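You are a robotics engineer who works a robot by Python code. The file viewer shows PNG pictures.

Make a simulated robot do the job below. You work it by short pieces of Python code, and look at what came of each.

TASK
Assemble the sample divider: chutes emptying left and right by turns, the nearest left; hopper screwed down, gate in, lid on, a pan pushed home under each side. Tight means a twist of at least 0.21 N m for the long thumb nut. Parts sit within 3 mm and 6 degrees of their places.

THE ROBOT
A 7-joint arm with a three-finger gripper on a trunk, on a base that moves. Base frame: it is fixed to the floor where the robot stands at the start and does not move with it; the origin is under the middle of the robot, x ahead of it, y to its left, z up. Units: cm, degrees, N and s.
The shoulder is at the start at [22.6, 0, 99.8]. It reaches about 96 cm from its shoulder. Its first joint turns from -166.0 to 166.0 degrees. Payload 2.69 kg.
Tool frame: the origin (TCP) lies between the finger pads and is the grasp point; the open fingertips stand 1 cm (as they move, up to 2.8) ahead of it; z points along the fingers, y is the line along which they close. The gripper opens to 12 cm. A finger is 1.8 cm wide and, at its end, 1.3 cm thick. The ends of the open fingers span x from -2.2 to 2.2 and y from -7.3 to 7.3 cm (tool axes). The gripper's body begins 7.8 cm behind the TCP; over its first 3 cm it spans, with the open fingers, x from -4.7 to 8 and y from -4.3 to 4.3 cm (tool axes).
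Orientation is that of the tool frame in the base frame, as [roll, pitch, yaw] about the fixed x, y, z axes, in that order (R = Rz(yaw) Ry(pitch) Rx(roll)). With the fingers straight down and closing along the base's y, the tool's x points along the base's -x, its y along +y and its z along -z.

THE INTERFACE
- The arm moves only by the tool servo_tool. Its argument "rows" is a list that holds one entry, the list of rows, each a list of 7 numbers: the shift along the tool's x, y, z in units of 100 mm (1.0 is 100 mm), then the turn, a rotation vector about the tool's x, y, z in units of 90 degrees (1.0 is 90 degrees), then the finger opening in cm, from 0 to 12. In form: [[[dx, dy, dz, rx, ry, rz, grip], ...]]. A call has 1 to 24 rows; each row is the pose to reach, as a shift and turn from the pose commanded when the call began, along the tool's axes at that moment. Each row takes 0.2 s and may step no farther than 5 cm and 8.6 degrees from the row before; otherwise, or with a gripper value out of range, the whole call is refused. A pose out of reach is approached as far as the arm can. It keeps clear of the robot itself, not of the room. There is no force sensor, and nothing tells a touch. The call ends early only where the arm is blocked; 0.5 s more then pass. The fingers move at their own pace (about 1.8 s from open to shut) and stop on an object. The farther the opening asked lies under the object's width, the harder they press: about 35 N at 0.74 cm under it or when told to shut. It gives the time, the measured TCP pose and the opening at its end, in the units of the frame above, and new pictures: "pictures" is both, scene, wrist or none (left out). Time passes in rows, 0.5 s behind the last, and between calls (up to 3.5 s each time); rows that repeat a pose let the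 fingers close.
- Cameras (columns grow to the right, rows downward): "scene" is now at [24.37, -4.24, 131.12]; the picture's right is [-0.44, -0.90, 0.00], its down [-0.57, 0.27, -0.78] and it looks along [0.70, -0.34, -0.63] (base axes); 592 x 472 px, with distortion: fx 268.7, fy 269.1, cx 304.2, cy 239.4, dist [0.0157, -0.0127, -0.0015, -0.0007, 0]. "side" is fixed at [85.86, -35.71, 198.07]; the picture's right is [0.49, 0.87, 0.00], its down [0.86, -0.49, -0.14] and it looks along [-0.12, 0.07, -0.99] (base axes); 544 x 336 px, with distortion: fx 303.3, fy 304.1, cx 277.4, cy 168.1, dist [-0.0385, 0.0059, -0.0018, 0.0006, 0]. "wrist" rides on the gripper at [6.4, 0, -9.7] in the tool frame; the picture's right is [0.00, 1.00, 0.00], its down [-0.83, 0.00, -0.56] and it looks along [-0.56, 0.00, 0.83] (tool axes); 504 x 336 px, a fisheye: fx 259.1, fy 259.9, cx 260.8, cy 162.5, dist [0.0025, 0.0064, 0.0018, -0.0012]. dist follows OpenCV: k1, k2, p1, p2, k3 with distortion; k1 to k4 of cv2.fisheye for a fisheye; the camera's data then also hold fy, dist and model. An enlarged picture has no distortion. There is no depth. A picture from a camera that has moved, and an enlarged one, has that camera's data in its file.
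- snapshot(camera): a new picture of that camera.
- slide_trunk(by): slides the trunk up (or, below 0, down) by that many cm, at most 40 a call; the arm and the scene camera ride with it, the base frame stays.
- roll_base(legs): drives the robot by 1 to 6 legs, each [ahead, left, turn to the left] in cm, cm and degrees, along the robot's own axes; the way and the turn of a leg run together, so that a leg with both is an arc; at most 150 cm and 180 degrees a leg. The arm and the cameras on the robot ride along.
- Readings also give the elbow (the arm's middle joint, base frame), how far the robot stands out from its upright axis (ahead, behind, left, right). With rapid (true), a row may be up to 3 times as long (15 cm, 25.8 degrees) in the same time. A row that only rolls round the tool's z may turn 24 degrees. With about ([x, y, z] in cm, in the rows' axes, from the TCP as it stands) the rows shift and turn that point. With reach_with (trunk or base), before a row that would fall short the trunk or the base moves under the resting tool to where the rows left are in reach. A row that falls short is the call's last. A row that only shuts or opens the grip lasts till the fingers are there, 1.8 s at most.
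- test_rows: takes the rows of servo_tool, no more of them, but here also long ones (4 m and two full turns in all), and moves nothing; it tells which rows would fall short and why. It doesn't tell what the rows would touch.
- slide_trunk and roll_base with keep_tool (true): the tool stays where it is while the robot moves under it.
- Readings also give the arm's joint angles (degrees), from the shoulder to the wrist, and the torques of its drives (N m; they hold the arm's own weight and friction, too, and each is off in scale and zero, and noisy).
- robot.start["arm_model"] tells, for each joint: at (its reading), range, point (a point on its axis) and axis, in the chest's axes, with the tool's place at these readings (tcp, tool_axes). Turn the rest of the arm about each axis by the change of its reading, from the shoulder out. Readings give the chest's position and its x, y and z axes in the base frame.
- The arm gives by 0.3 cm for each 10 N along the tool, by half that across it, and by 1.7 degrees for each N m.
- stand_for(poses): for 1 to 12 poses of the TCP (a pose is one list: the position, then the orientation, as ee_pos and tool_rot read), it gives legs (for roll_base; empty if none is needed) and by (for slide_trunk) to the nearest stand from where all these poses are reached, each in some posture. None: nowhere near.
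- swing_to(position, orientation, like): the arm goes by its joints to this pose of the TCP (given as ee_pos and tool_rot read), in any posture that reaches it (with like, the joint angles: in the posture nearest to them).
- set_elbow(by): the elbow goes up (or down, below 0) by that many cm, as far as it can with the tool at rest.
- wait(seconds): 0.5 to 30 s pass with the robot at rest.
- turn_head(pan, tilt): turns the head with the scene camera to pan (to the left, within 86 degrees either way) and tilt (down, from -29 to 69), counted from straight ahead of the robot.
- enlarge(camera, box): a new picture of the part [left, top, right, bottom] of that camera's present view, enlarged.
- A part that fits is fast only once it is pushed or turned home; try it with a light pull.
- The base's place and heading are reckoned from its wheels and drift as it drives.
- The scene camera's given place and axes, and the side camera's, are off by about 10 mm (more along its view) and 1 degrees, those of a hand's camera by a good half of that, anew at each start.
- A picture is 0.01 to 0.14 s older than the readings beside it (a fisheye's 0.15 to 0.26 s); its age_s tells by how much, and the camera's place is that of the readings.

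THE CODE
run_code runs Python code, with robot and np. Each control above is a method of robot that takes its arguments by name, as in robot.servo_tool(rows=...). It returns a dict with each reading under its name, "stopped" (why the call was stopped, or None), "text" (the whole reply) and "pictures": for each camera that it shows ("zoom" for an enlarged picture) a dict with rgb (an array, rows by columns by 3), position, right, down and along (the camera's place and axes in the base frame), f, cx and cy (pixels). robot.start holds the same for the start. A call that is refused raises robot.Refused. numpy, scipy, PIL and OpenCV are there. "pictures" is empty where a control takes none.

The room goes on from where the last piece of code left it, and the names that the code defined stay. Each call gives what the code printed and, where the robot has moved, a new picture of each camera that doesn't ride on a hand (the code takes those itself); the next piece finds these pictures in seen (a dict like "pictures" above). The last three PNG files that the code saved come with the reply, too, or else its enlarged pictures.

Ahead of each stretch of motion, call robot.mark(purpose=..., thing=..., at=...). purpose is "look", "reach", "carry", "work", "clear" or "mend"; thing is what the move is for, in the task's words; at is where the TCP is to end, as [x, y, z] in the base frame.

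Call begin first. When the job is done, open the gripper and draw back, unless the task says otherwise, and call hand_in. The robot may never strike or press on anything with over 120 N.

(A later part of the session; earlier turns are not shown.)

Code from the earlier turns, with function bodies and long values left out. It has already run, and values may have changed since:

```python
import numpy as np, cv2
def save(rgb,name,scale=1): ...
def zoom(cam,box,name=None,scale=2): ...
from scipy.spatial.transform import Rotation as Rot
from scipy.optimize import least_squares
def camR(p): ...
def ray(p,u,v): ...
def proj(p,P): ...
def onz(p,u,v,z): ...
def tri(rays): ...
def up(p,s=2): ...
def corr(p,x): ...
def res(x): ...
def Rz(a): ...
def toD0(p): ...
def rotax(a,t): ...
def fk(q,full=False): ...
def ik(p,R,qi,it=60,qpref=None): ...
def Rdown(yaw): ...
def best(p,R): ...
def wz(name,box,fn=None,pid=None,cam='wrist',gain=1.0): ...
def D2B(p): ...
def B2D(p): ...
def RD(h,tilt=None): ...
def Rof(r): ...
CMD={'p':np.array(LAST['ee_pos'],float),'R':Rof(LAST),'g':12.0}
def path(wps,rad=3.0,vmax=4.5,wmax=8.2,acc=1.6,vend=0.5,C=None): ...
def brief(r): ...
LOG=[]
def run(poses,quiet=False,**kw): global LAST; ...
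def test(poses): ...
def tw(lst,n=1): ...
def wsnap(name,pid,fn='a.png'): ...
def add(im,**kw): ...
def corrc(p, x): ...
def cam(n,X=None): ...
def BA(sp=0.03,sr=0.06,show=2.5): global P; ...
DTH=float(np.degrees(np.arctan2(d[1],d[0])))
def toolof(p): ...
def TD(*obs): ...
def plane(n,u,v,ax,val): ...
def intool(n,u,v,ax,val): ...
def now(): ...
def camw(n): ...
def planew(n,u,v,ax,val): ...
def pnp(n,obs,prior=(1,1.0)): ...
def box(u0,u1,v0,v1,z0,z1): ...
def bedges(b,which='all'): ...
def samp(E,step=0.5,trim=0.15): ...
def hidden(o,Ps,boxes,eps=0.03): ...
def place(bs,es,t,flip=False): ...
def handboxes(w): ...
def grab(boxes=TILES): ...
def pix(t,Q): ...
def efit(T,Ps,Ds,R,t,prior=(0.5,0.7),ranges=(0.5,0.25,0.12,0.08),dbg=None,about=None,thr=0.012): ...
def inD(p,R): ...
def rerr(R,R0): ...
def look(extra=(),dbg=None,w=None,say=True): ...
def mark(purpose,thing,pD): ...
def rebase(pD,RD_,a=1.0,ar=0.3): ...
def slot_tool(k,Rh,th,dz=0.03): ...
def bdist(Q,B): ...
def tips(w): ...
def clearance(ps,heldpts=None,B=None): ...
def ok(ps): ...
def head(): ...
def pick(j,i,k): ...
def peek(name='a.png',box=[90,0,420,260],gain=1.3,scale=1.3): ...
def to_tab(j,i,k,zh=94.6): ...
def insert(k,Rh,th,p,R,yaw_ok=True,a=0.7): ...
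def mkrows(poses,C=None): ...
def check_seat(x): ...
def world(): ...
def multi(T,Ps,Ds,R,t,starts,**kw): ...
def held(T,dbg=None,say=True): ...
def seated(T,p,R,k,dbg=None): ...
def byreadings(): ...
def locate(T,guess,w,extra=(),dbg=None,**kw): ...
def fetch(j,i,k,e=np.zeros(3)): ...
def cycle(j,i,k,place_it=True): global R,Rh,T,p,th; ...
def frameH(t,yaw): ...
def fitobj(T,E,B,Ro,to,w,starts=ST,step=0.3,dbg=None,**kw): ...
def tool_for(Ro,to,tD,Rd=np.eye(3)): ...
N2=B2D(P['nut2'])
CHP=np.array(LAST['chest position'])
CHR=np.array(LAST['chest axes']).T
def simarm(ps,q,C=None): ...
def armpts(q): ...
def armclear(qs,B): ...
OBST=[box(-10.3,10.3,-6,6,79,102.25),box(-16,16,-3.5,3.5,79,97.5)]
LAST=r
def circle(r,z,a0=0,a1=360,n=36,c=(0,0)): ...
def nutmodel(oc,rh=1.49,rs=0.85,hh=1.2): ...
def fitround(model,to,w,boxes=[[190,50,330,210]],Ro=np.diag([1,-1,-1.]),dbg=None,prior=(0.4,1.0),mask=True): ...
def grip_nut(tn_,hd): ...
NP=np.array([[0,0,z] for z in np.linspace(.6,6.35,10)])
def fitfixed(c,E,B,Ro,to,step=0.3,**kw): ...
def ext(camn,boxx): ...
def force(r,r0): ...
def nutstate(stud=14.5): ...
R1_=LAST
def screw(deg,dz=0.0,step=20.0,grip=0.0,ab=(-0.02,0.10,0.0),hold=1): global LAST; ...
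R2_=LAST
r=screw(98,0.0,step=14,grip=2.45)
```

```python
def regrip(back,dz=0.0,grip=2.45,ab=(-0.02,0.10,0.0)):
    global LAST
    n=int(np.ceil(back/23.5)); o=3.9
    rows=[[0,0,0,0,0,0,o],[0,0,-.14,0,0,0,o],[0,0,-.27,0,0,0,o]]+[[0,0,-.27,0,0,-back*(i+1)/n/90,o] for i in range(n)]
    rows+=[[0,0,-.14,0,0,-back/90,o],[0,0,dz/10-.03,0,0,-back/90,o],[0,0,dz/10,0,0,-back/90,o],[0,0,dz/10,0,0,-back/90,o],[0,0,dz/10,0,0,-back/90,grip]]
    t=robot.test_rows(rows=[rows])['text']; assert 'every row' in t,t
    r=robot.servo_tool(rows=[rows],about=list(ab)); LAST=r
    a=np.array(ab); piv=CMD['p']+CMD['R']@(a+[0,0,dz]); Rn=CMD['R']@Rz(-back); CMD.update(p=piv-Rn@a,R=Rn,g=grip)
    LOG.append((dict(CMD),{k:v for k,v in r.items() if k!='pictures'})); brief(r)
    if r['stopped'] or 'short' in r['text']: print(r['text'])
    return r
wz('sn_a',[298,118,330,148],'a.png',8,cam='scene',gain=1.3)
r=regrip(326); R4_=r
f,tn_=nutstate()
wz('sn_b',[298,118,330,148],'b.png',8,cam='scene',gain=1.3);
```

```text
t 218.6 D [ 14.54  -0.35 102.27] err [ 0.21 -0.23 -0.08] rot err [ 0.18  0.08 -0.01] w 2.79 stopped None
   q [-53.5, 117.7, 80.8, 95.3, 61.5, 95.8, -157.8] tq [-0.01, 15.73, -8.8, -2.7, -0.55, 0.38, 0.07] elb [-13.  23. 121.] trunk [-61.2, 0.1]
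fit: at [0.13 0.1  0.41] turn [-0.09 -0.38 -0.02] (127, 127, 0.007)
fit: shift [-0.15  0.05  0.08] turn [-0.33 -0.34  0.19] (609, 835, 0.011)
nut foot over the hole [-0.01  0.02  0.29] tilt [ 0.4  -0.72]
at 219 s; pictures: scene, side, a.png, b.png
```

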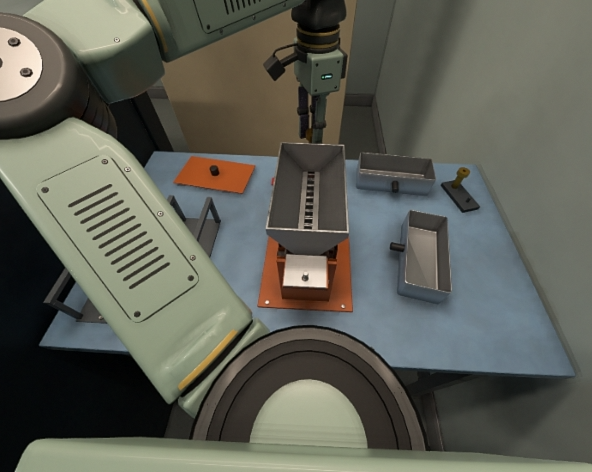

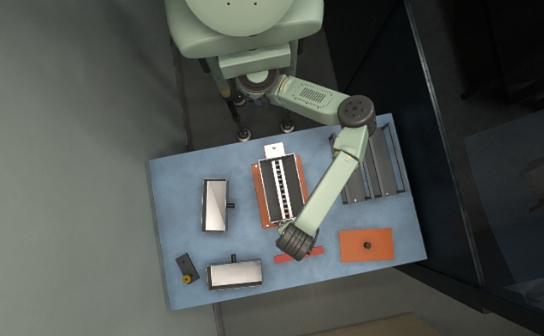

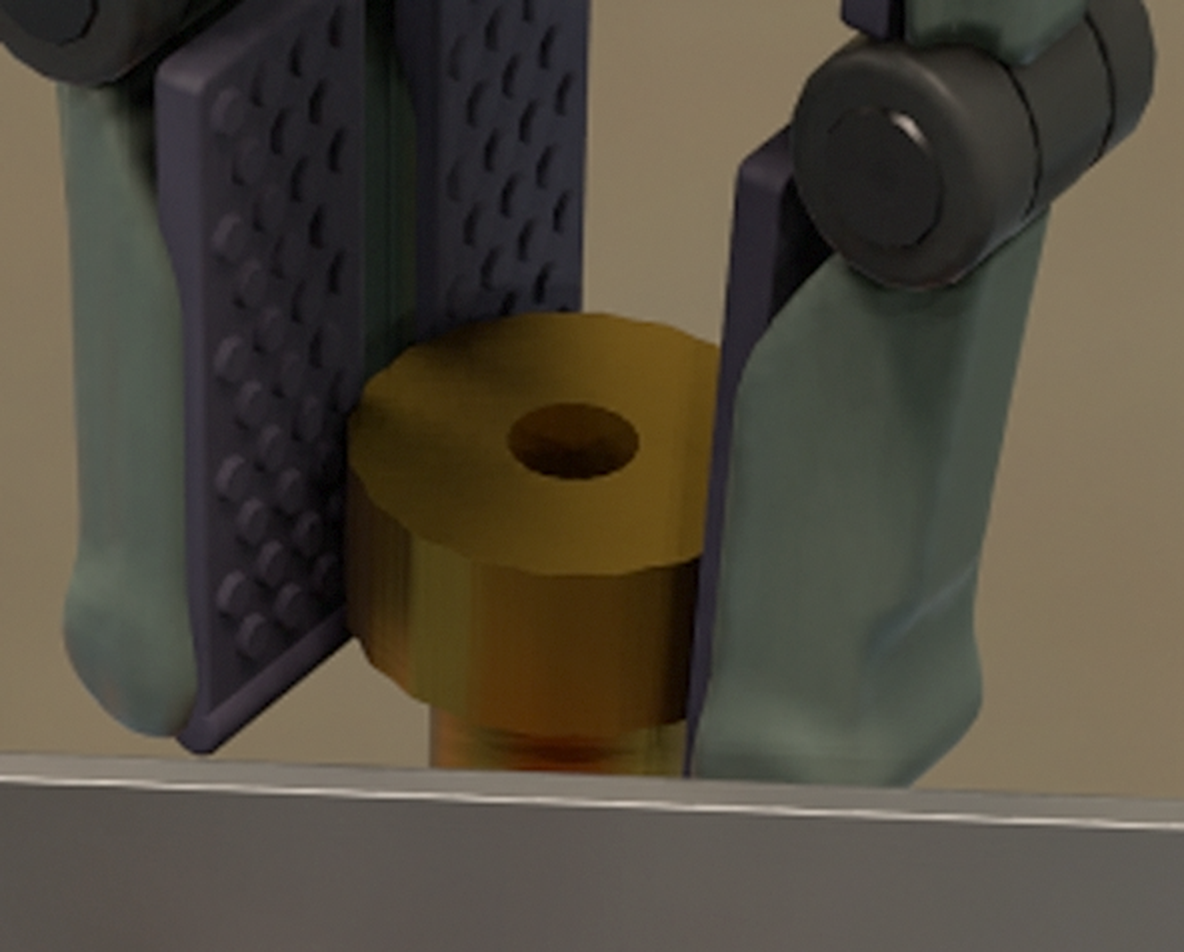

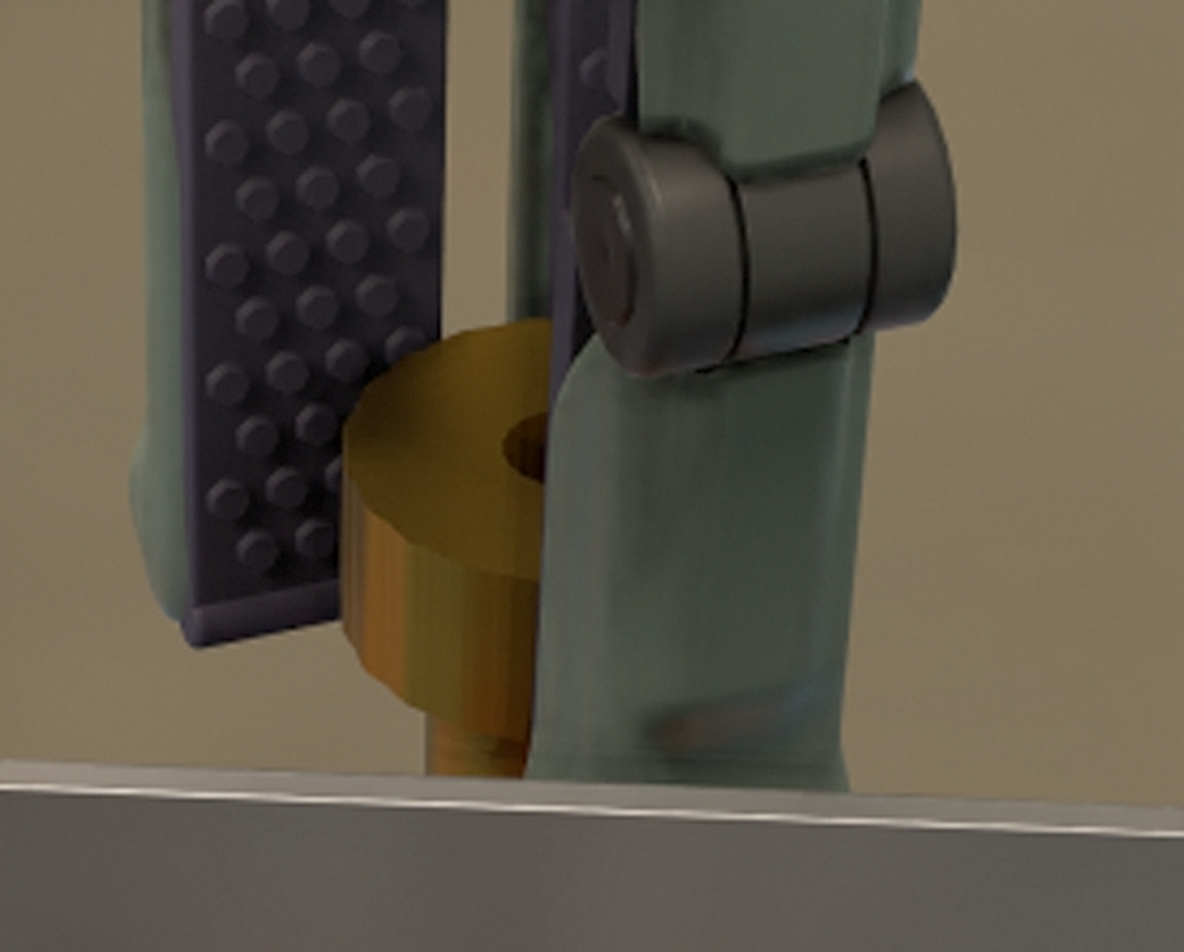

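```python
def stroke(parts,dz=0.08,step=20):
    for i,dg in enumerate(parts):
        r=screw(dg,dz if i==0 else 0,step=step,grip=2.45,hold=0)
        if abs(r['joint torques'][6]-0.08)>0.17 or r['stopped']: return True
    return False
print('tight?',stroke([110,110,102]))
wz('sn_b',[298,118,330,148],'b.png',8,cam='scene',gain=1.3);
```

```text
t 220.7 D [ 14.55  -0.18 102.33] err [ 0.11 -0.18  0.06] rot err [ 0.49  0.12 -0.31] w 2.79 stopped None
   q [-50.9, 107.5, 72.3, 95.4, 70.5, 105.5, -51.8] tq [1.73, 16.4, -9.91, -3.06, 0.24, -0.87, 0.08] elb [-10.  24. 115.] trunk [-61.2, 0.1]
t 222.2 D [ 14.62  -0.1  102.19] err [ 0.1   0.05 -0.08] rot err [ 0.54  0.04 -0.11] w 2.79 stopped None
   q [-51.0, 108.3, 73.1, 95.3, 70.0, 104.7, 58.4] tq [2.28, 16.41, -10.28, -2.8, -0.01, -1.2, 0.09] elb [-10.  23. 116.] trunk [-61.2, 0.1]
t 223.9 D [ 14.61  -0.39 102.23] err [ 0.24 -0.21 -0.04] rot err [ 0.49 -0.16 -0.31] w 2.79 stopped None
   q [-50.6, 106.9, 71.9, 95.5, 71.1, 105.9, 159.8] tq [1.04, 17.27, -10.44, -2.02, -0.55, 0.0, 0.05] elb [-10.  24. 115.] trunk [-61.2, 0.1]
tight? False
at 224 s; pictures: scene, side, b.png
```

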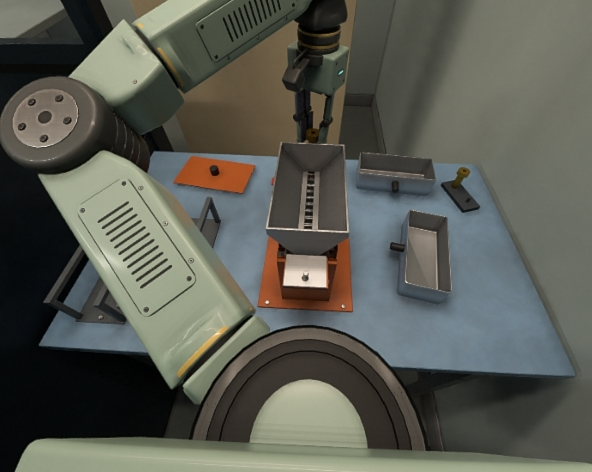

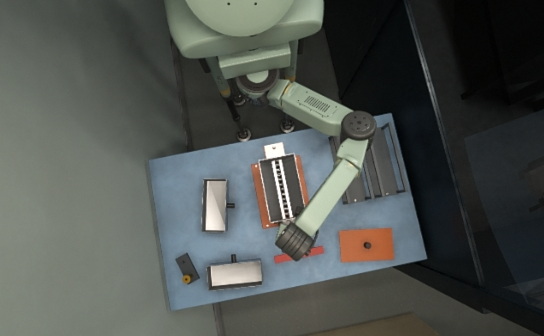

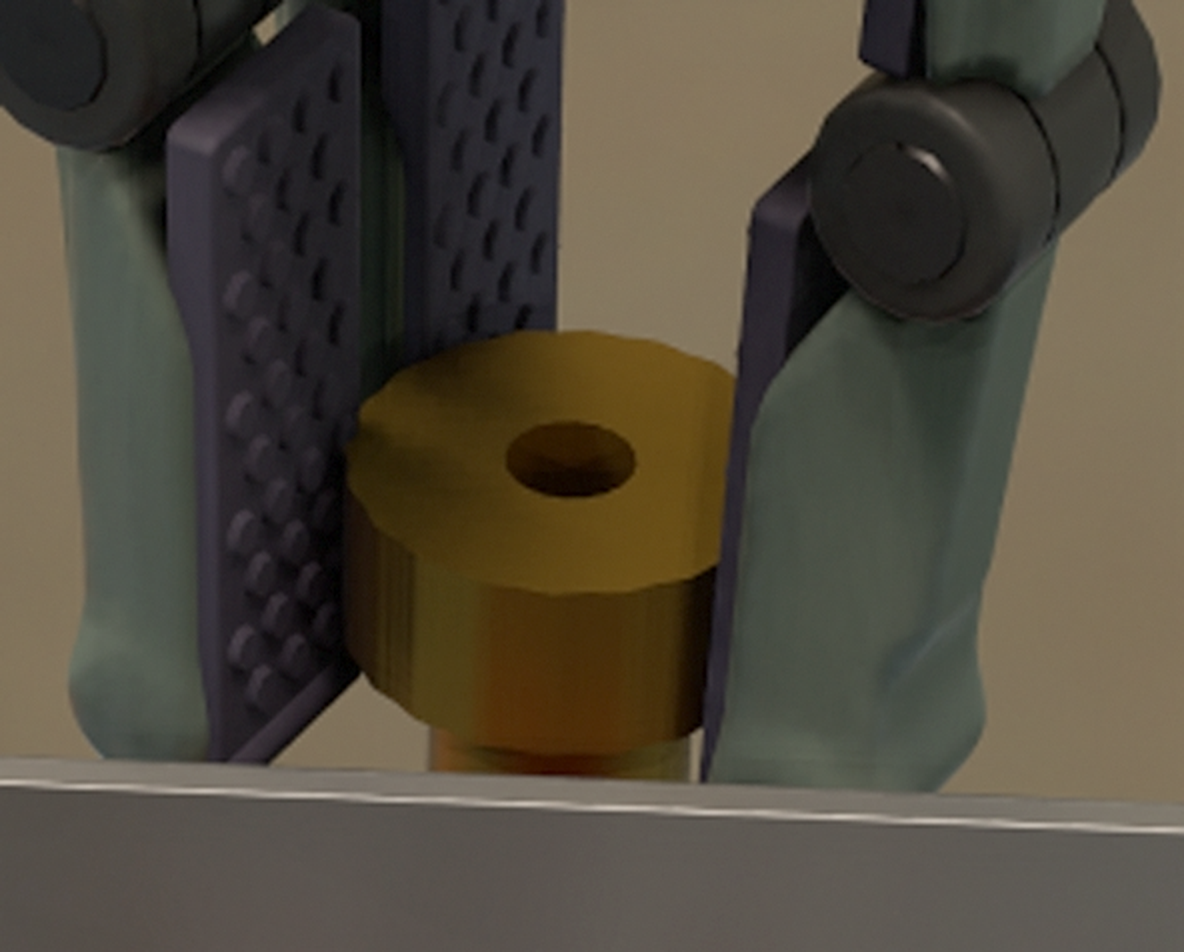

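```python
r=regrip(324,dz=-0.05); f,tn_=nutstate()
print('tight?',stroke([162,160],dz=0.08))
wz('sn_b',[298,118,330,148],'b.png',8,cam='scene',gain=1.3);
```

```text
t 229.5 D [ 14.61  -0.32 102.24] err [ 0.28 -0.2  -0.08] rot err [ 0.13 -0.05 -0.01] w 2.79 stopped None
   q [-53.2, 115.8, 79.2, 95.5, 63.3, 97.3, -160.8] tq [0.09, 15.4, -8.88, -2.28, -1.15, 0.95, 0.04] elb [-13.  23. 120.] trunk [-61.2, 0.1]
fit: at [0.2  0.07 0.48] turn [ 0.05 -0.46  0.03] (126, 127, 0.008)
fit: shift [-0.25  0.11  0.09] turn [-0.34 -0.06  0.26] (608, 844, 0.011)
nut foot over the hole [0.   0.01 0.18] tilt [ 0.29 -0.75]
t 232.0 D [ 14.61  -0.12 102.35] err [ 0.09 -0.08  0.11] rot err [ 0.51  0.48 -0.01] w 2.79 stopped None
   q [-50.5, 106.6, 71.9, 95.1, 71.0, 106.5, -2.2] tq [1.99, 16.63, -10.3, -3.25, 0.48, -1.59, 0.12] elb [-10.  23. 115.] trunk [-61.2, 0.1]
t 234.1 D [ 14.71  -0.1  102.18] err [ 0.34  0.08 -0.06] rot err [ 0.31 -0.05 -0.21] w 2.79 stopped None
   q [-49.9, 105.4, 70.6, 95.2, 72.3, 107.5, 157.4] tq [0.77, 18.0, -10.15, -1.48, -0.89, 0.05, 0.09] elb [-10.  24. 114.] trunk [-61.2, 0.1]
tight? False
at 234 s; pictures: scene, side, b.png
```

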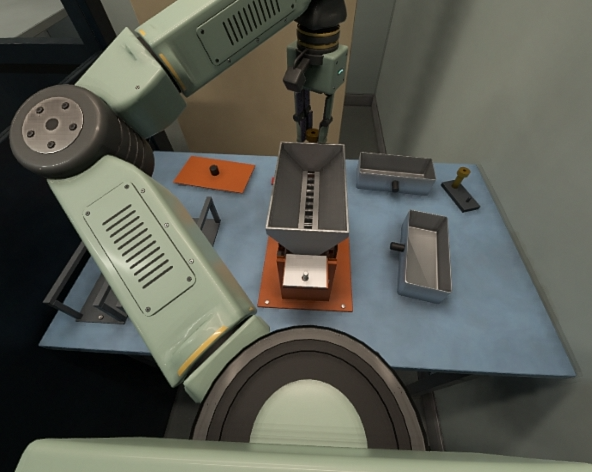

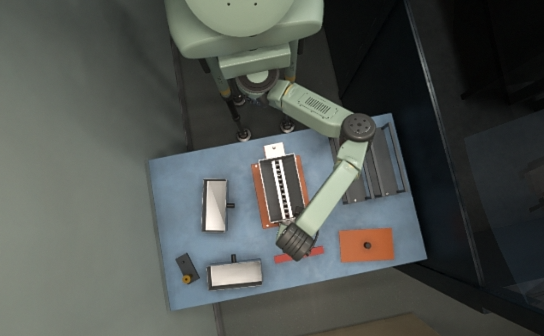

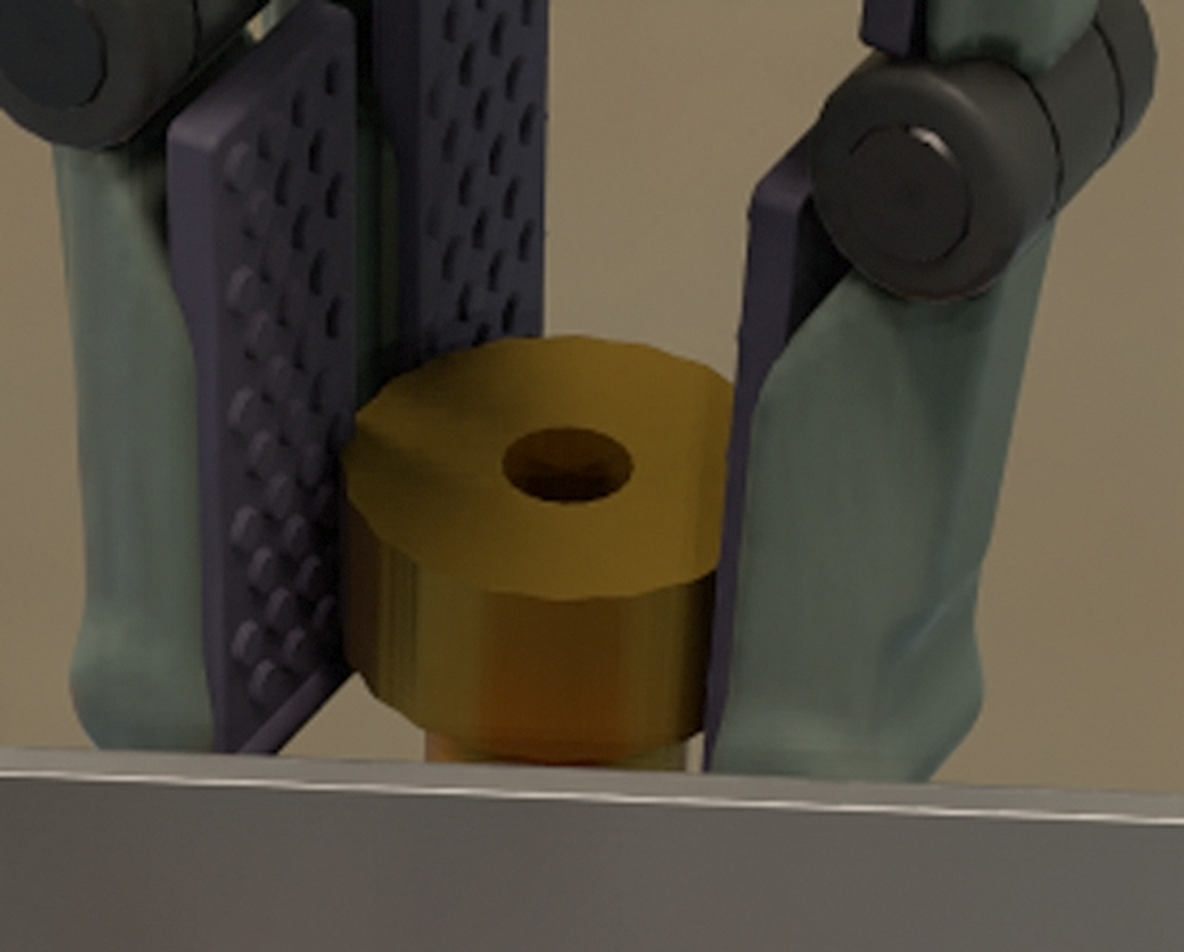

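```python
def regrip(back,dz=0.0,grip=2.45,ab=(-0.02,0.10,0.0),sh=(0,0)):
    global LAST
    n=int(np.ceil(back/23.5)); o=3.9; s=CMD['R'].T@Rz(DTH)@np.array([sh[0],sh[1],0]); x,y=s[:2]/10
    rows=[[0,0,0,0,0,0,o],[0,0,-.14,0,0,0,o],[x,y,-.27,0,0,0,o]]+[[x,y,-.27,0,0,-back*(i+1)/n/90,o] for i in range(n)]
    rows+=[[x,y,z,0,0,-back/90,g] for z,g in ((-.14,o),(dz/10-.03,o),(dz/10,o),(dz/10,o),(dz/10,grip))]
    rows=[[float(a) for a in w] for w in rows]
    t=robot.test_rows(rows=[rows])['text']; assert 'every row' in t,t
    r=robot.servo_tool(rows=[rows],about=list(ab)); LAST=r
    a=np.array(ab); piv=CMD['p']+CMD['R']@(a+[x*10,y*10,dz]); Rn=CMD['R']@Rz(-back); CMD.update(p=piv-Rn@a,R=Rn,g=grip)
    LOG.append((dict(CMD),{k:v for k,v in r.items() if k!='pictures'})); brief(r)
    if r['stopped'] or 'short' in r['text']: print(r['text'])
    return r
r=regrip(320,dz=-0.03,sh=(-0.02,0.1)); f,tn_=nutstate()
print('tight?',stroke([120,70,65,60],dz=0.05,step=15))
wz('sn_b',[298,118,330,148],'b.png',8,cam='scene',gain=1.3);
```

```text
t 239.7 D [ 14.59  -0.23 102.2 ] err [ 0.28 -0.2  -0.07] rot err [0.18 0.08 0.09] w 2.79 stopped None
   q [-53.3, 116.7, 80.0, 95.3, 62.5, 96.7, -158.4] tq [0.76, 15.92, -9.18, -2.75, -0.9, 0.07, 0.04] elb [-13.  23. 120.] trunk [-61.2, 0.1]
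fit: at [0.07 0.04 0.54] turn [ 0.12 -0.2  -0.05] (126, 127, 0.007)
fit: shift [-0.22  0.08  0.11] turn [-0.39 -0.27  0.1 ] (563, 769, 0.01)
nut foot over the hole [-0.01 -0.01  0.05] tilt [ 0.46 -0.54]
t 242.0 D [ 14.59  -0.21 102.16] err [ 0.14 -0.3  -0.06] rot err [ 0.11  0.09 -0.11] w 2.79 stopped None
   q [-51.4, 108.3, 73.0, 95.5, 69.6, 104.3, -41.6] tq [-1.99, 16.35, -9.19, -3.02, 0.55, 0.42, 0.14] elb [-10.  24. 116.] trunk [-61.2, 0.1]
t 243.4 D [ 14.66  -0.21 102.14] err [ 0.15 -0.22 -0.08] rot err [-0.08 -0.12 -0.31] w 2.79 stopped None
   q [-51.1, 107.0, 72.1, 95.7, 70.7, 105.3, 28.0] tq [-0.67, 17.12, -10.25, -2.54, 0.42, -0.14, 0.13] elb [-11.  24. 115.] trunk [-61.2, 0.1]
t 244.7 D [ 14.67  -0.22 102.12] err [ 0.21 -0.13 -0.1 ] rot err [ 0.3   0.11 -0.01] w 2.79 stopped None
   q [-50.6, 106.3, 71.6, 95.6, 71.5, 106.2, 92.5] tq [1.62, 17.27, -11.01, -2.61, -0.14, -0.58, 0.09] elb [-10.  24. 115.] trunk [-61.2, 0.1]
t 246.0 D [ 14.66  -0.22 102.1 ] err [ 0.31 -0.14 -0.12] rot err [ 0.54 -0.   -0.11] w 2.79 stopped None
   q [-50.7, 106.7, 71.9, 95.6, 71.2, 105.9, 152.6] tq [1.75, 17.04, -10.72, -1.84, -0.61, -0.14, 0.13] elb [-11.  24. 115.] trunk [-61.2, 0.1]
tight? False
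at 246 s; pictures: scene, side, b.png
```

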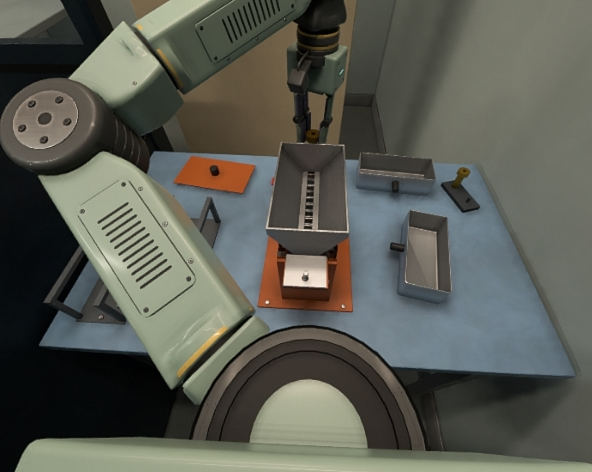

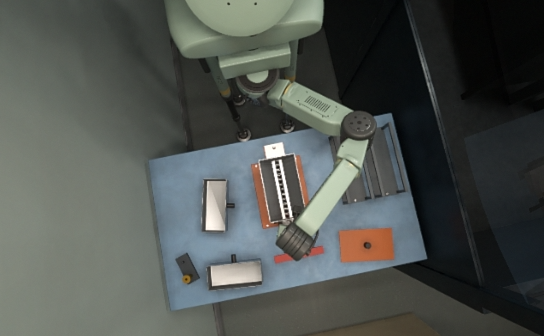

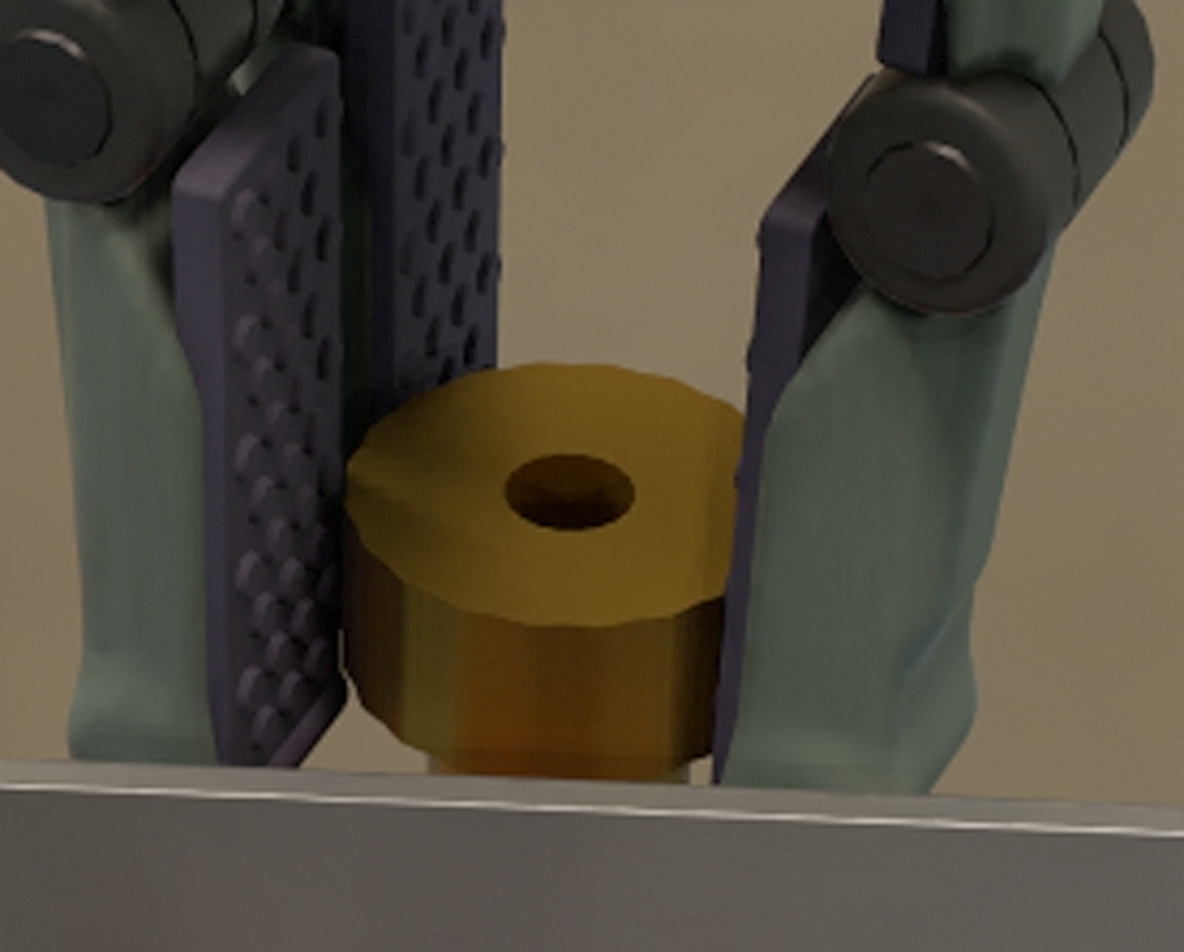

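```python
r=regrip(316,dz=0.0,sh=(0,-0.03)); f,tn_=nutstate(); peek('a.png',box=[225,85,295,135],scale=1.5)
print('tight?',stroke([80,80,80,78],dz=0.05,step=16))
wz('sn_b',[298,118,330,148],'b.png',8,cam='scene',gain=1.3);
```

```text
t 251.8 D [ 14.66  -0.21 102.18] err [ 0.35 -0.16 -0.04] rot err [ 0.58 -0.07 -0.01] w 2.79 stopped None
   q [-53.4, 117.1, 80.4, 95.6, 62.4, 96.3, -159.3] tq [0.91, 15.39, -9.5, -1.94, -1.39, 0.54, 0.02] elb [-13.  23. 120.] trunk [-61.2, 0.1]
fit: at [0.05 0.04 0.61] turn [ 0.17  0.09 -0.01] (127, 127, 0.007)
fit: shift [-0.21  0.    0.09] turn [-0.65 -0.2   0.19] (599, 841, 0.01)
nut foot over the hole [ 0.   -0.   -0.05] tilt [ 0.31 -0.52]
t 253.6 D [ 14.68  -0.21 102.16] err [ 0.31 -0.27 -0.01] rot err [ 0.22  0.03 -0.01] w 2.79 stopped None
   q [-51.1, 107.5, 72.5, 95.5, 70.3, 105.0, -83.0] tq [-0.3, 16.45, -9.86, -1.77, -0.69, 0.63, 0.05] elb [-10.  24. 116.] trunk [-61.2, 0.1]
t 254.9 D [ 14.68  -0.23 102.13] err [ 0.18 -0.25 -0.04] rot err [ 0.21  0.07 -0.21] w 2.79 stopped None
   q [-51.3, 108.1, 73.2, 95.6, 69.8, 104.3, -2.7] tq [-0.51, 16.82, -9.08, -2.81, 0.15, -0.05, 0.05] elb [-11.  24. 116.] trunk [-61.2, 0.1]
t 256.5 D [ 14.71  -0.25 102.01] err [ 0.22 -0.14 -0.16] rot err [ 0.24  0.32 -0.01] w 2.91 stopped None
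   q [-50.8, 107.2, 72.5, 95.4, 70.4, 105.4, 76.8] tq [0.11, 16.34, -10.0, -3.05, 0.47, -0.58, 0.23] elb [-10.  24. 115.] trunk [-61.2, 0.1]
t 257.9 D [ 14.4   -0.16 102.22] err [ 0.05 -0.05  0.05] rot err [ 0.44  0.24 -0.11] w 2.79 stopped None
   q [-50.3, 105.6, 71.0, 95.7, 72.0, 107.1, 154.2] tq [1.73, 17.08, -10.91, -2.36, 0.09, -0.86, 0.16] elb [-10.  24. 114.] trunk [-61.2, 0.1]
tight? False
at 258 s; pictures: scene, side, a.png, b.png
```

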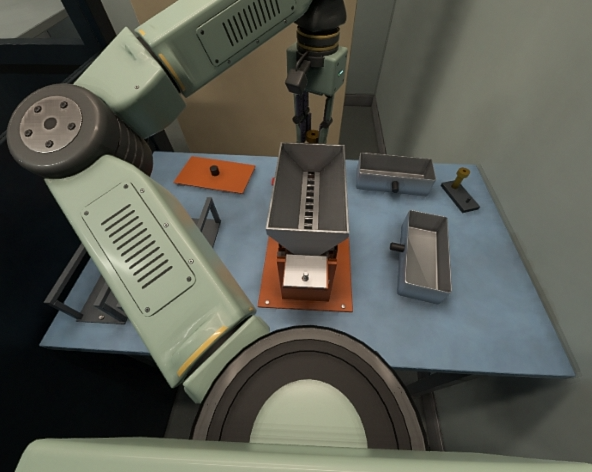

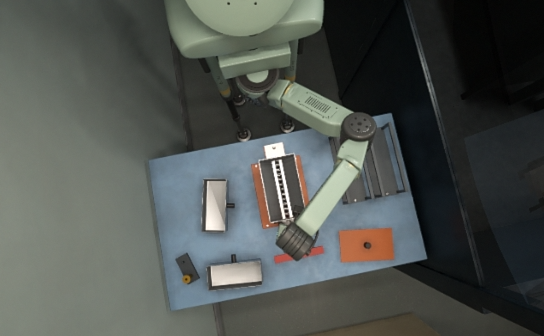

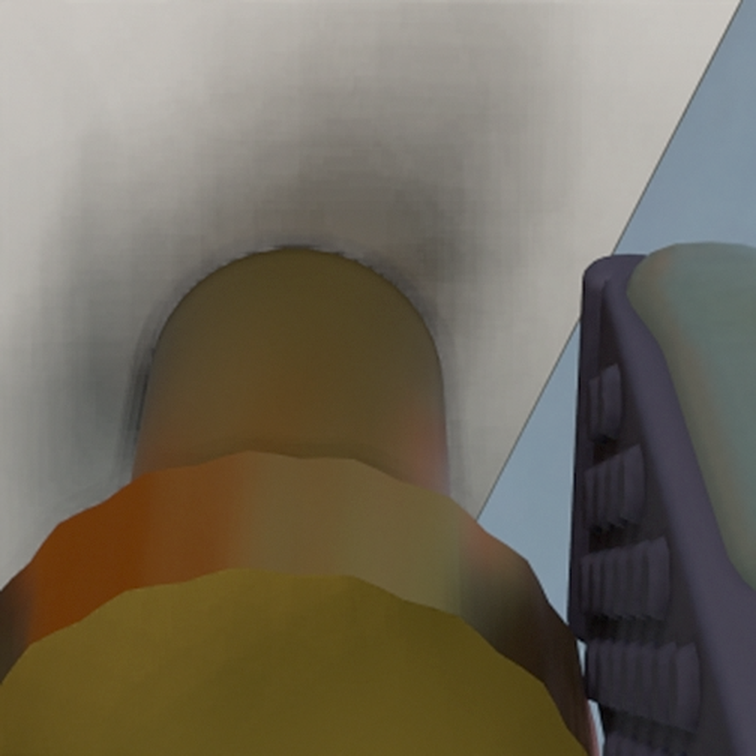

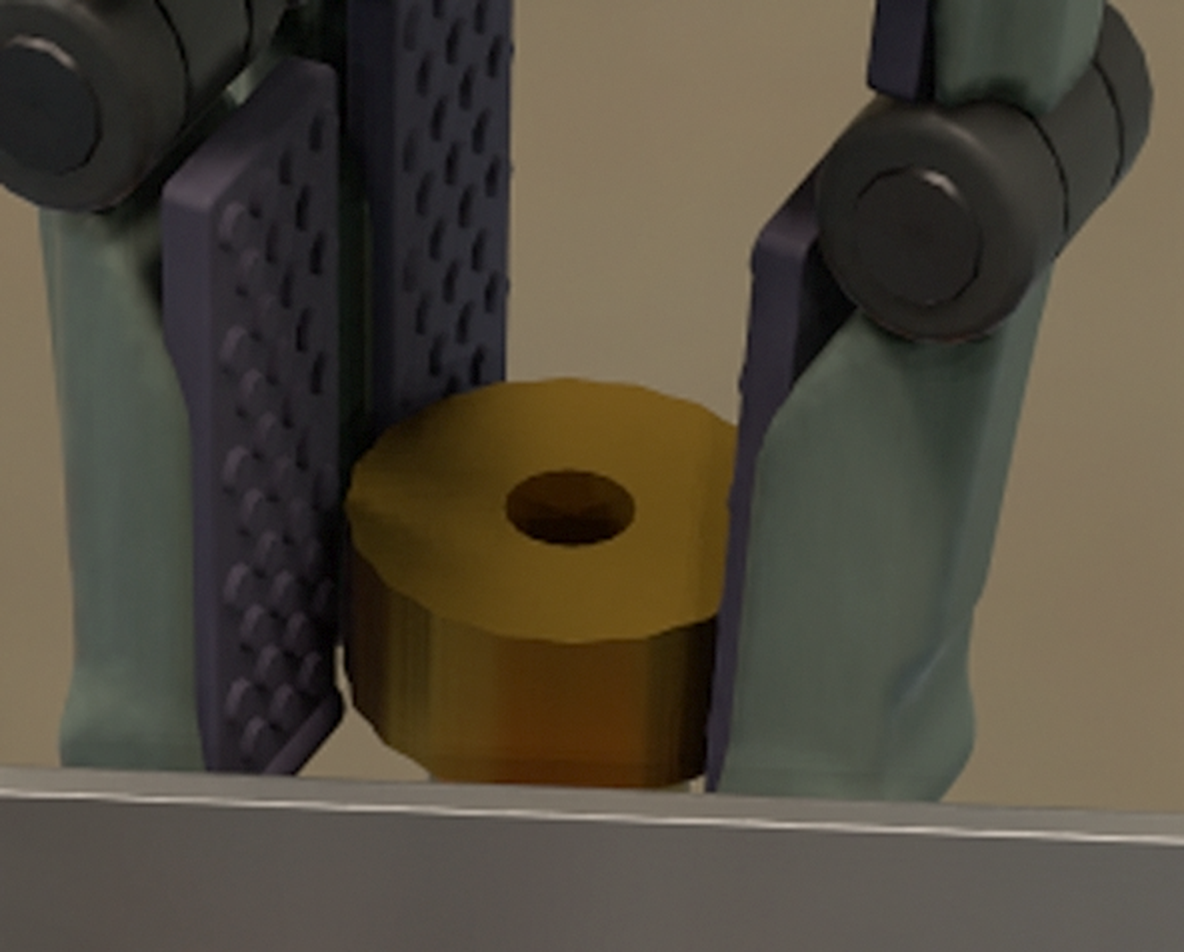

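```python
r=run([(CMD['p'],CMD['R'],0.0)]*2)
r=screw(7,0,step=4,grip=0.0,hold=0)
r=screw(7,0,step=4,grip=0.0,hold=0)
peek('a.png',box=[205,130,305,215],scale=1.5)
```

```text
t 258.7 D [ 14.41  -0.16 102.21] err [ 0.06 -0.05  0.04] rot err [ 0.4   0.15 -0.41] w 2.75 stopped None
   q [-50.3, 105.5, 71.0, 95.7, 72.0, 107.2, 154.4] tq [1.64, 17.06, -9.85, -1.66, -0.43, -0.73, 0.16] elb [-10.  24. 114.] trunk [-61.2, 0.1]
t 259.5 D [ 14.51  -0.06 102.06] err [ 0.16  0.04 -0.11] rot err [0.43 0.33 0.69] w 2.75 stopped None
   q [-50.1, 104.9, 70.5, 95.6, 72.5, 107.8, 160.3] tq [3.76, 18.1, -11.1, -2.23, 0.06, -1.57, 0.59] elb [-10.  24. 114.] trunk [-61.2, 0.1]
t 260.2 D [ 14.5   -0.02 102.06] err [ 0.17  0.07 -0.11] rot err [0.4  0.19 0.79] w 2.75 stopped None
   q [-50.0, 104.2, 69.9, 95.7, 73.1, 108.4, 166.9] tq [3.34, 16.52, -10.68, -1.9, 0.03, -1.69, 0.8] elb [-10.  23. 114.] trunk [-61.2, 0.1]
at 260 s; pictures: scene, side, a.png
```

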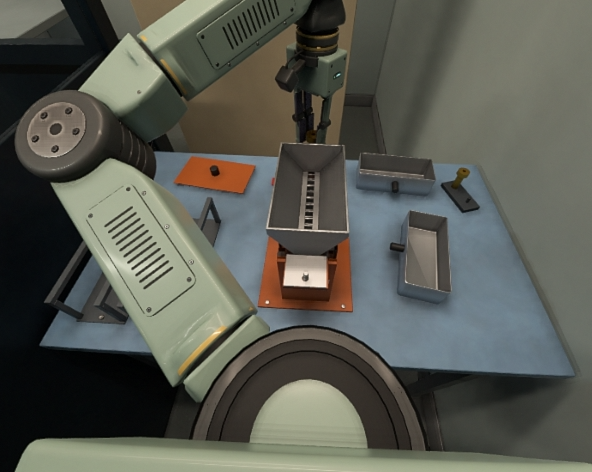

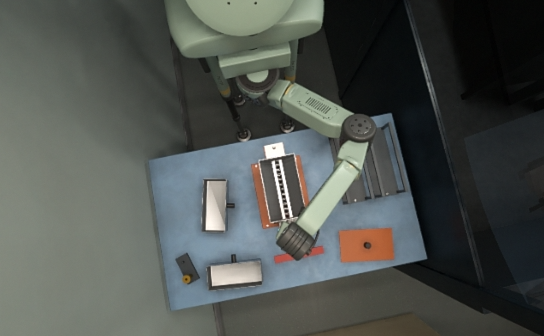

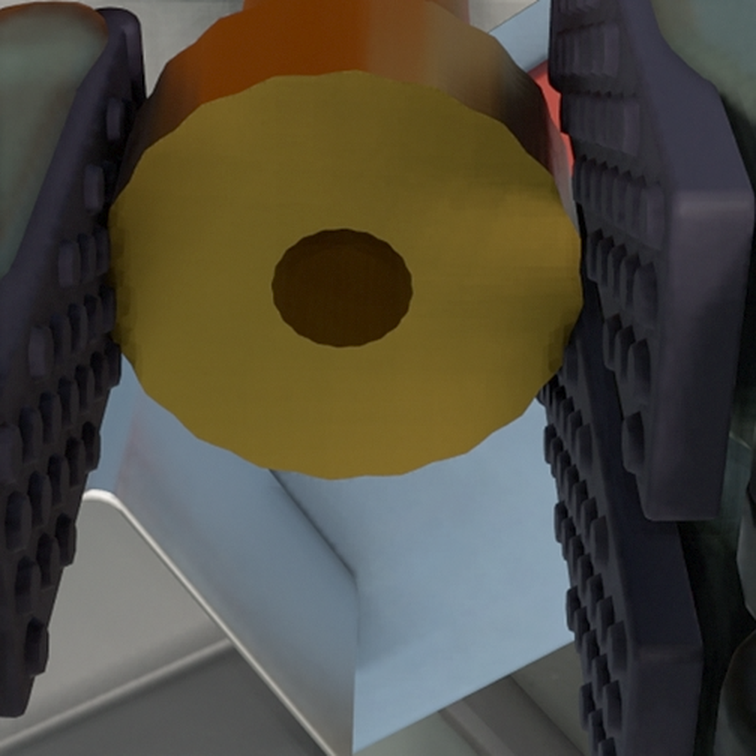

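```python
def postures(pD,Rb,q3s=(70,85,100,115)):
    pc=CHR.T@(D2B(pD)-CHP); Rc=CHR.T@Rb
    for q3 in q3s:
        def res(x):
            q=np.r_[x[:2],q3,x[2:]]; p1,R1=fk(q); return np.r_[p1-pc,20*Rot.from_matrix(Rc@R1.T).as_rotvec()]
        best_=min((least_squares(res,[a,100,70,70,90,b]) for a in (-60,10) for b in (-90,90)),key=lambda s:s.cost+1e-7*np.abs(s.x-[0,100,70,70,90,0]).sum()+(s.x[2]<0)+(s.x[4]<0))
        q=np.r_[best_.x[:2],q3,best_.x[2:]]; print(np.round(q),round(best_.cost,3),np.round(armpts(q)[1]),armclear([q],OBST))
OBST=[box(-10.3,10.3,-6,6,79,102.25),box(-16,16,-3.5,3.5,79,97.5),box(13,16,-1.5,1.5,95,101.5)]
postures(N2+[0,0,.7],RD(320)); print(head()); postures([-14.5,0,102.3],RD(82),(40,50,60))
```

```text
[ 22.  90.  70.  27. 108.  99.  -7.] 0.0 [ -2. -17. 105.] [-1.0]
[21. 94. 85. 27. 93. 96. -7.] 0.0 [ -2. -17. 106.] [-0.5]
[ 21.  97. 100.  27.  78.  92.  -7.] 0.0 [ -2. -17. 108.] [0.5]
[ 22. 101. 115.  27.  63.  89.  -6.] 0.0 [ -2. -17. 109.] [1.9]
142.00000000000009
[ -69.   95.   40.  143.   44.  114. -167.] 0.0 [-20.  32. 109.] [11.8]
[ -92.  119.   50.  141.   39.   91. -140.] 1.736 [-33.  29. 123.] [15.3]
[ -92.  129.   60.  137.   35.   86. -131.] 12.739 [-32.  26. 127.] [15.7]
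at 260 s; pictures: none, as the robot has not moved
```

```python
c=B2D(CMD['p']); Rb=CMD['R']; mark('clear','thumb nut 1',c+[0,0,4.5])
r=run([(CMD['p'],Rb,3.8)]+path([(D2B(c+[0,0,4.6]),Rb,3.8,2.5)],C=dict(p=CMD['p'],R=Rb,g=3.8),vend=.8),quiet=True)
mark('reach','thumb nut 2',N2+[0,0,.6])
W=np.array([20.5,-40.5,98])
ps=path([(D2B([17.5,-22,107.5]),RD(232),4.5),(D2B([19,-37,104]),RD(295),5),(D2B(W),RD(320),5)],rad=[6,3],wmax=8.45,vend=1.0,acc=3); print(len(ps)); ok(ps)
r=run(ps); print(armclear([r['joint angles']],OBST))
r=robot.set_elbow(by=6); LAST=r; brief(r); print(armclear([r['joint angles']],OBST))
```

```text
23
t 266.8 D [ 20.57 -40.68  97.85] err [ 0.07 -0.18 -0.15] rot err [ 0.49  0.11 -0.41] w 4.94 stopped None
   q [16.8, 110.7, 104.2, 39.6, 66.1, 97.8, -14.3] tq [-0.55, 25.07, -6.27, -2.83, 0.02, -0.08, 0.09] elb [ -2. -14. 115.] trunk [-61.2, 0.1]
[4.9]
t 268.3 D [ 20.62 -40.68  97.88] err [ 0.12 -0.18 -0.12] rot err [0.26 0.31 0.19] w 4.94 stopped None
   q [25.2, 121.6, 145.6, 39.6, 28.8, 87.9, -5.7] tq [-0.18, 24.1, -3.75, -8.03, 0.07, 0.06, 0.08] elb [ -6. -16. 120.] trunk [-61.2, 0.1]
[9.5]
at 268 s; pictures: scene, side
```

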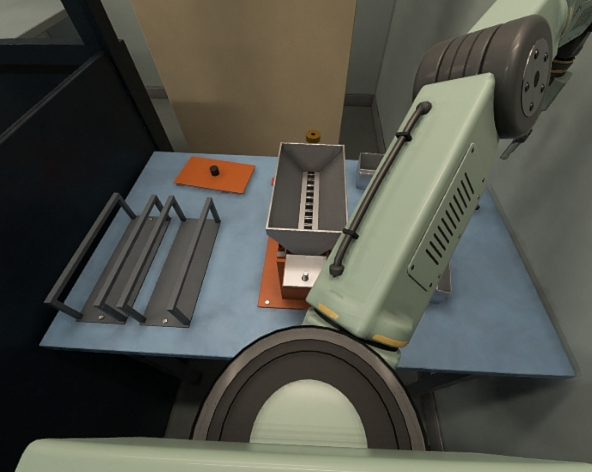

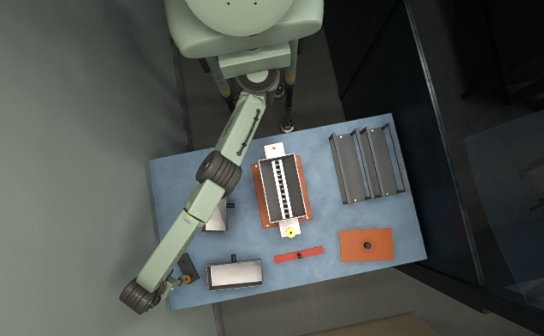

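```python
ps=path([(D2B(N2+[-.8,0,6.2]),RD(320),5,3),(D2B(N2+[0,0,4.0]),RD(320),5,2)],rad=1); ps+=[ps[-1]]*2; ok(ps)
r=run(ps); print(armclear([r['joint angles']],OBST))
pc,Rc=inD(CMD['p'],CMD['R']); NL=5.62
Rn_,tn_=fitround(nutmodel,Rc.T@(N2-pc),4.9,dbg='a.png'); print(pc+Rc@tn_)
```

```text
t 269.7 D [ 25.29 -40.8   89.19] err [ 0.09 -0.12 -0.2 ] rot err [0.4  0.32 0.09] w 4.94 stopped None
   q [28.3, 103.4, 134.8, 17.2, 43.7, 91.6, 0.2] tq [-0.65, 27.11, -2.31, -6.08, -0.05, -0.09, 0.03] elb [ -4. -20. 110.] trunk [-61.2, 0.1]
[4.4]
fit: at [0.09 0.1  3.84] turn [ 0.45 -1.19  0.01] (144, 144, 0.006)
[ 25.21 -40.81  85.55]
at 270 s; pictures: scene, side, a.png
```

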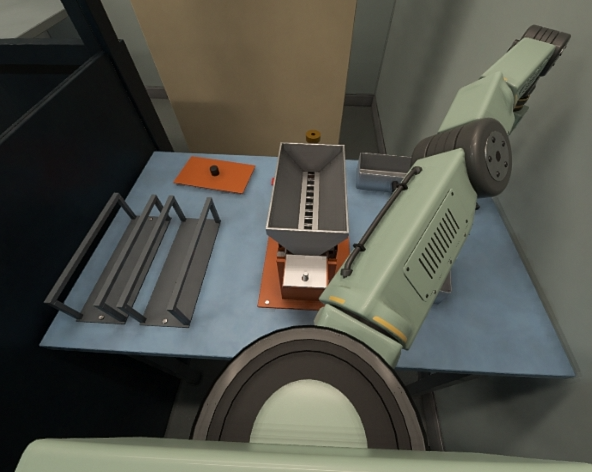

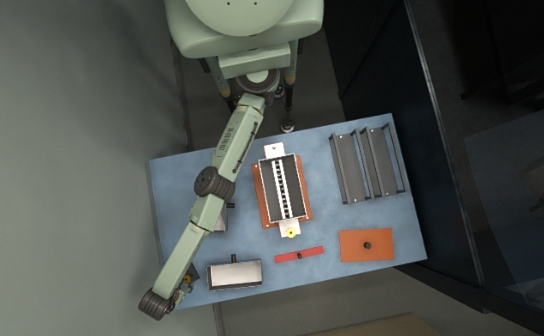

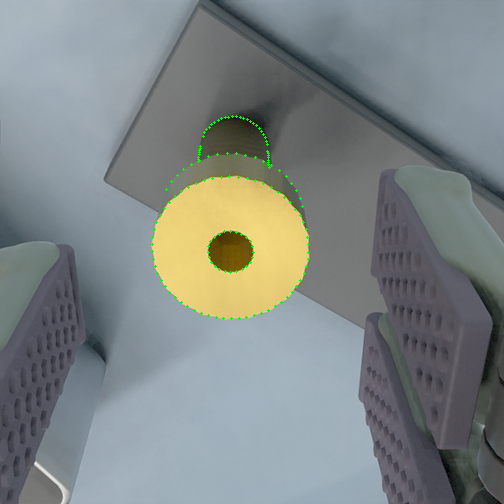

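```python
NL=5.75
g=grip_nut(tn_,320)
mark('carry','thumb nut 2',[-14.5,0,102.6])
ps=path([(D2B(g+[0,0,3.6]),RD(320),0,1.5),(D2B([19,-39,99]),RD(330),0,3.5),(D2B([6,-30,108]),RD(360),0),(D2B([-14,-12,108]),RD(425),0),(D2B([-14.6,-1.5,107]),RD(442),0,3),(D2B([-14.5,0,104.9]),RD(444),0,1.5)],rad=[.8,4,6,5,1]); ps+=[ps[-1]]*2
print(len(ps),clearance(ps,NP,OBST)); ok(ps)
```

```text
t 271.7 D [ 25.3  -40.75  85.93] err [ 0.01 -0.03 -0.22] rot err [0.4  0.32 0.09] w 2.8 stopped None
   q [25.9, 100.8, 125.3, 21.0, 53.4, 88.8, -2.2] tq [-0.51, 26.55, -3.42, -5.23, 0.0, -0.02, 0.06] elb [ -3. -19. 108.] trunk [-61.2, 0.1]
[2.9]
26 [9.0, 9.0, 9.0, 9.0, 9.0, 9.0, 9.0, 9.0, 9.0, 9.0, 9.0, 9.0, 9.0, 9.0, 9.0, 9.0, 9.0, 6.9, 5.1, 4.1, 3.4, 3.0, 1.9, 1.1, 1.1, 1.1]
at 272 s; pictures: scene, side
```

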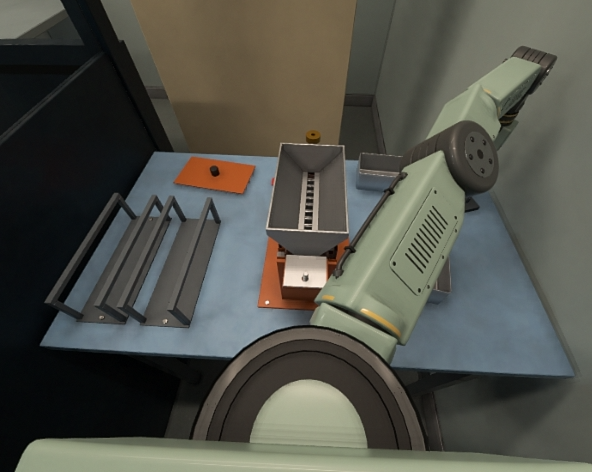

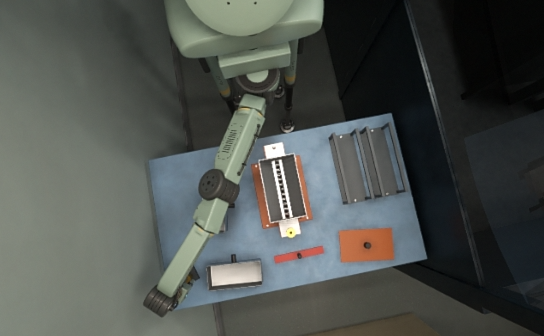

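```python
r=run(ps[:24]); r=robot.wait(seconds=0.5); LAST=r; R0_=r; byreadings()
f,tn_=nutstate(-14.5)
wz('w11',[170,40,350,220],'a.png',11,gain=1.3); wz('s11',[280,235,335,295],'b.png',8,cam='scene',gain=1.2);
```

```text
t 276.9 D [-14.31  -0.04 104.92] err [ 0.19 -0.04  0.02] rot err [ 0.12  0.19 -0.11] w 2.8 stopped None
   q [-83.4, 109.8, 41.4, 138.9, 39.3, 102.2, -153.5] tq [-0.7, 9.87, -5.58, -6.58, -0.05, -0.03, 0.08] elb [-29.  32. 118.] trunk [-61.2, 0.1]
by readings - aim [-0.01  0.06  0.17]
fit: at [-0.13  0.08  0.55] turn [-0.82 -0.73 -0.11] (126, 127, 0.008)
fit: shift [-0.    0.    0.05] turn [ 0.19 -0.15  0.23] (626, 701, 0.015)
nut foot over the hole [ 0.13 -0.17  2.73] tilt [-0.75 -0.45]
at 277 s; pictures: scene, side, a.png, b.png
```

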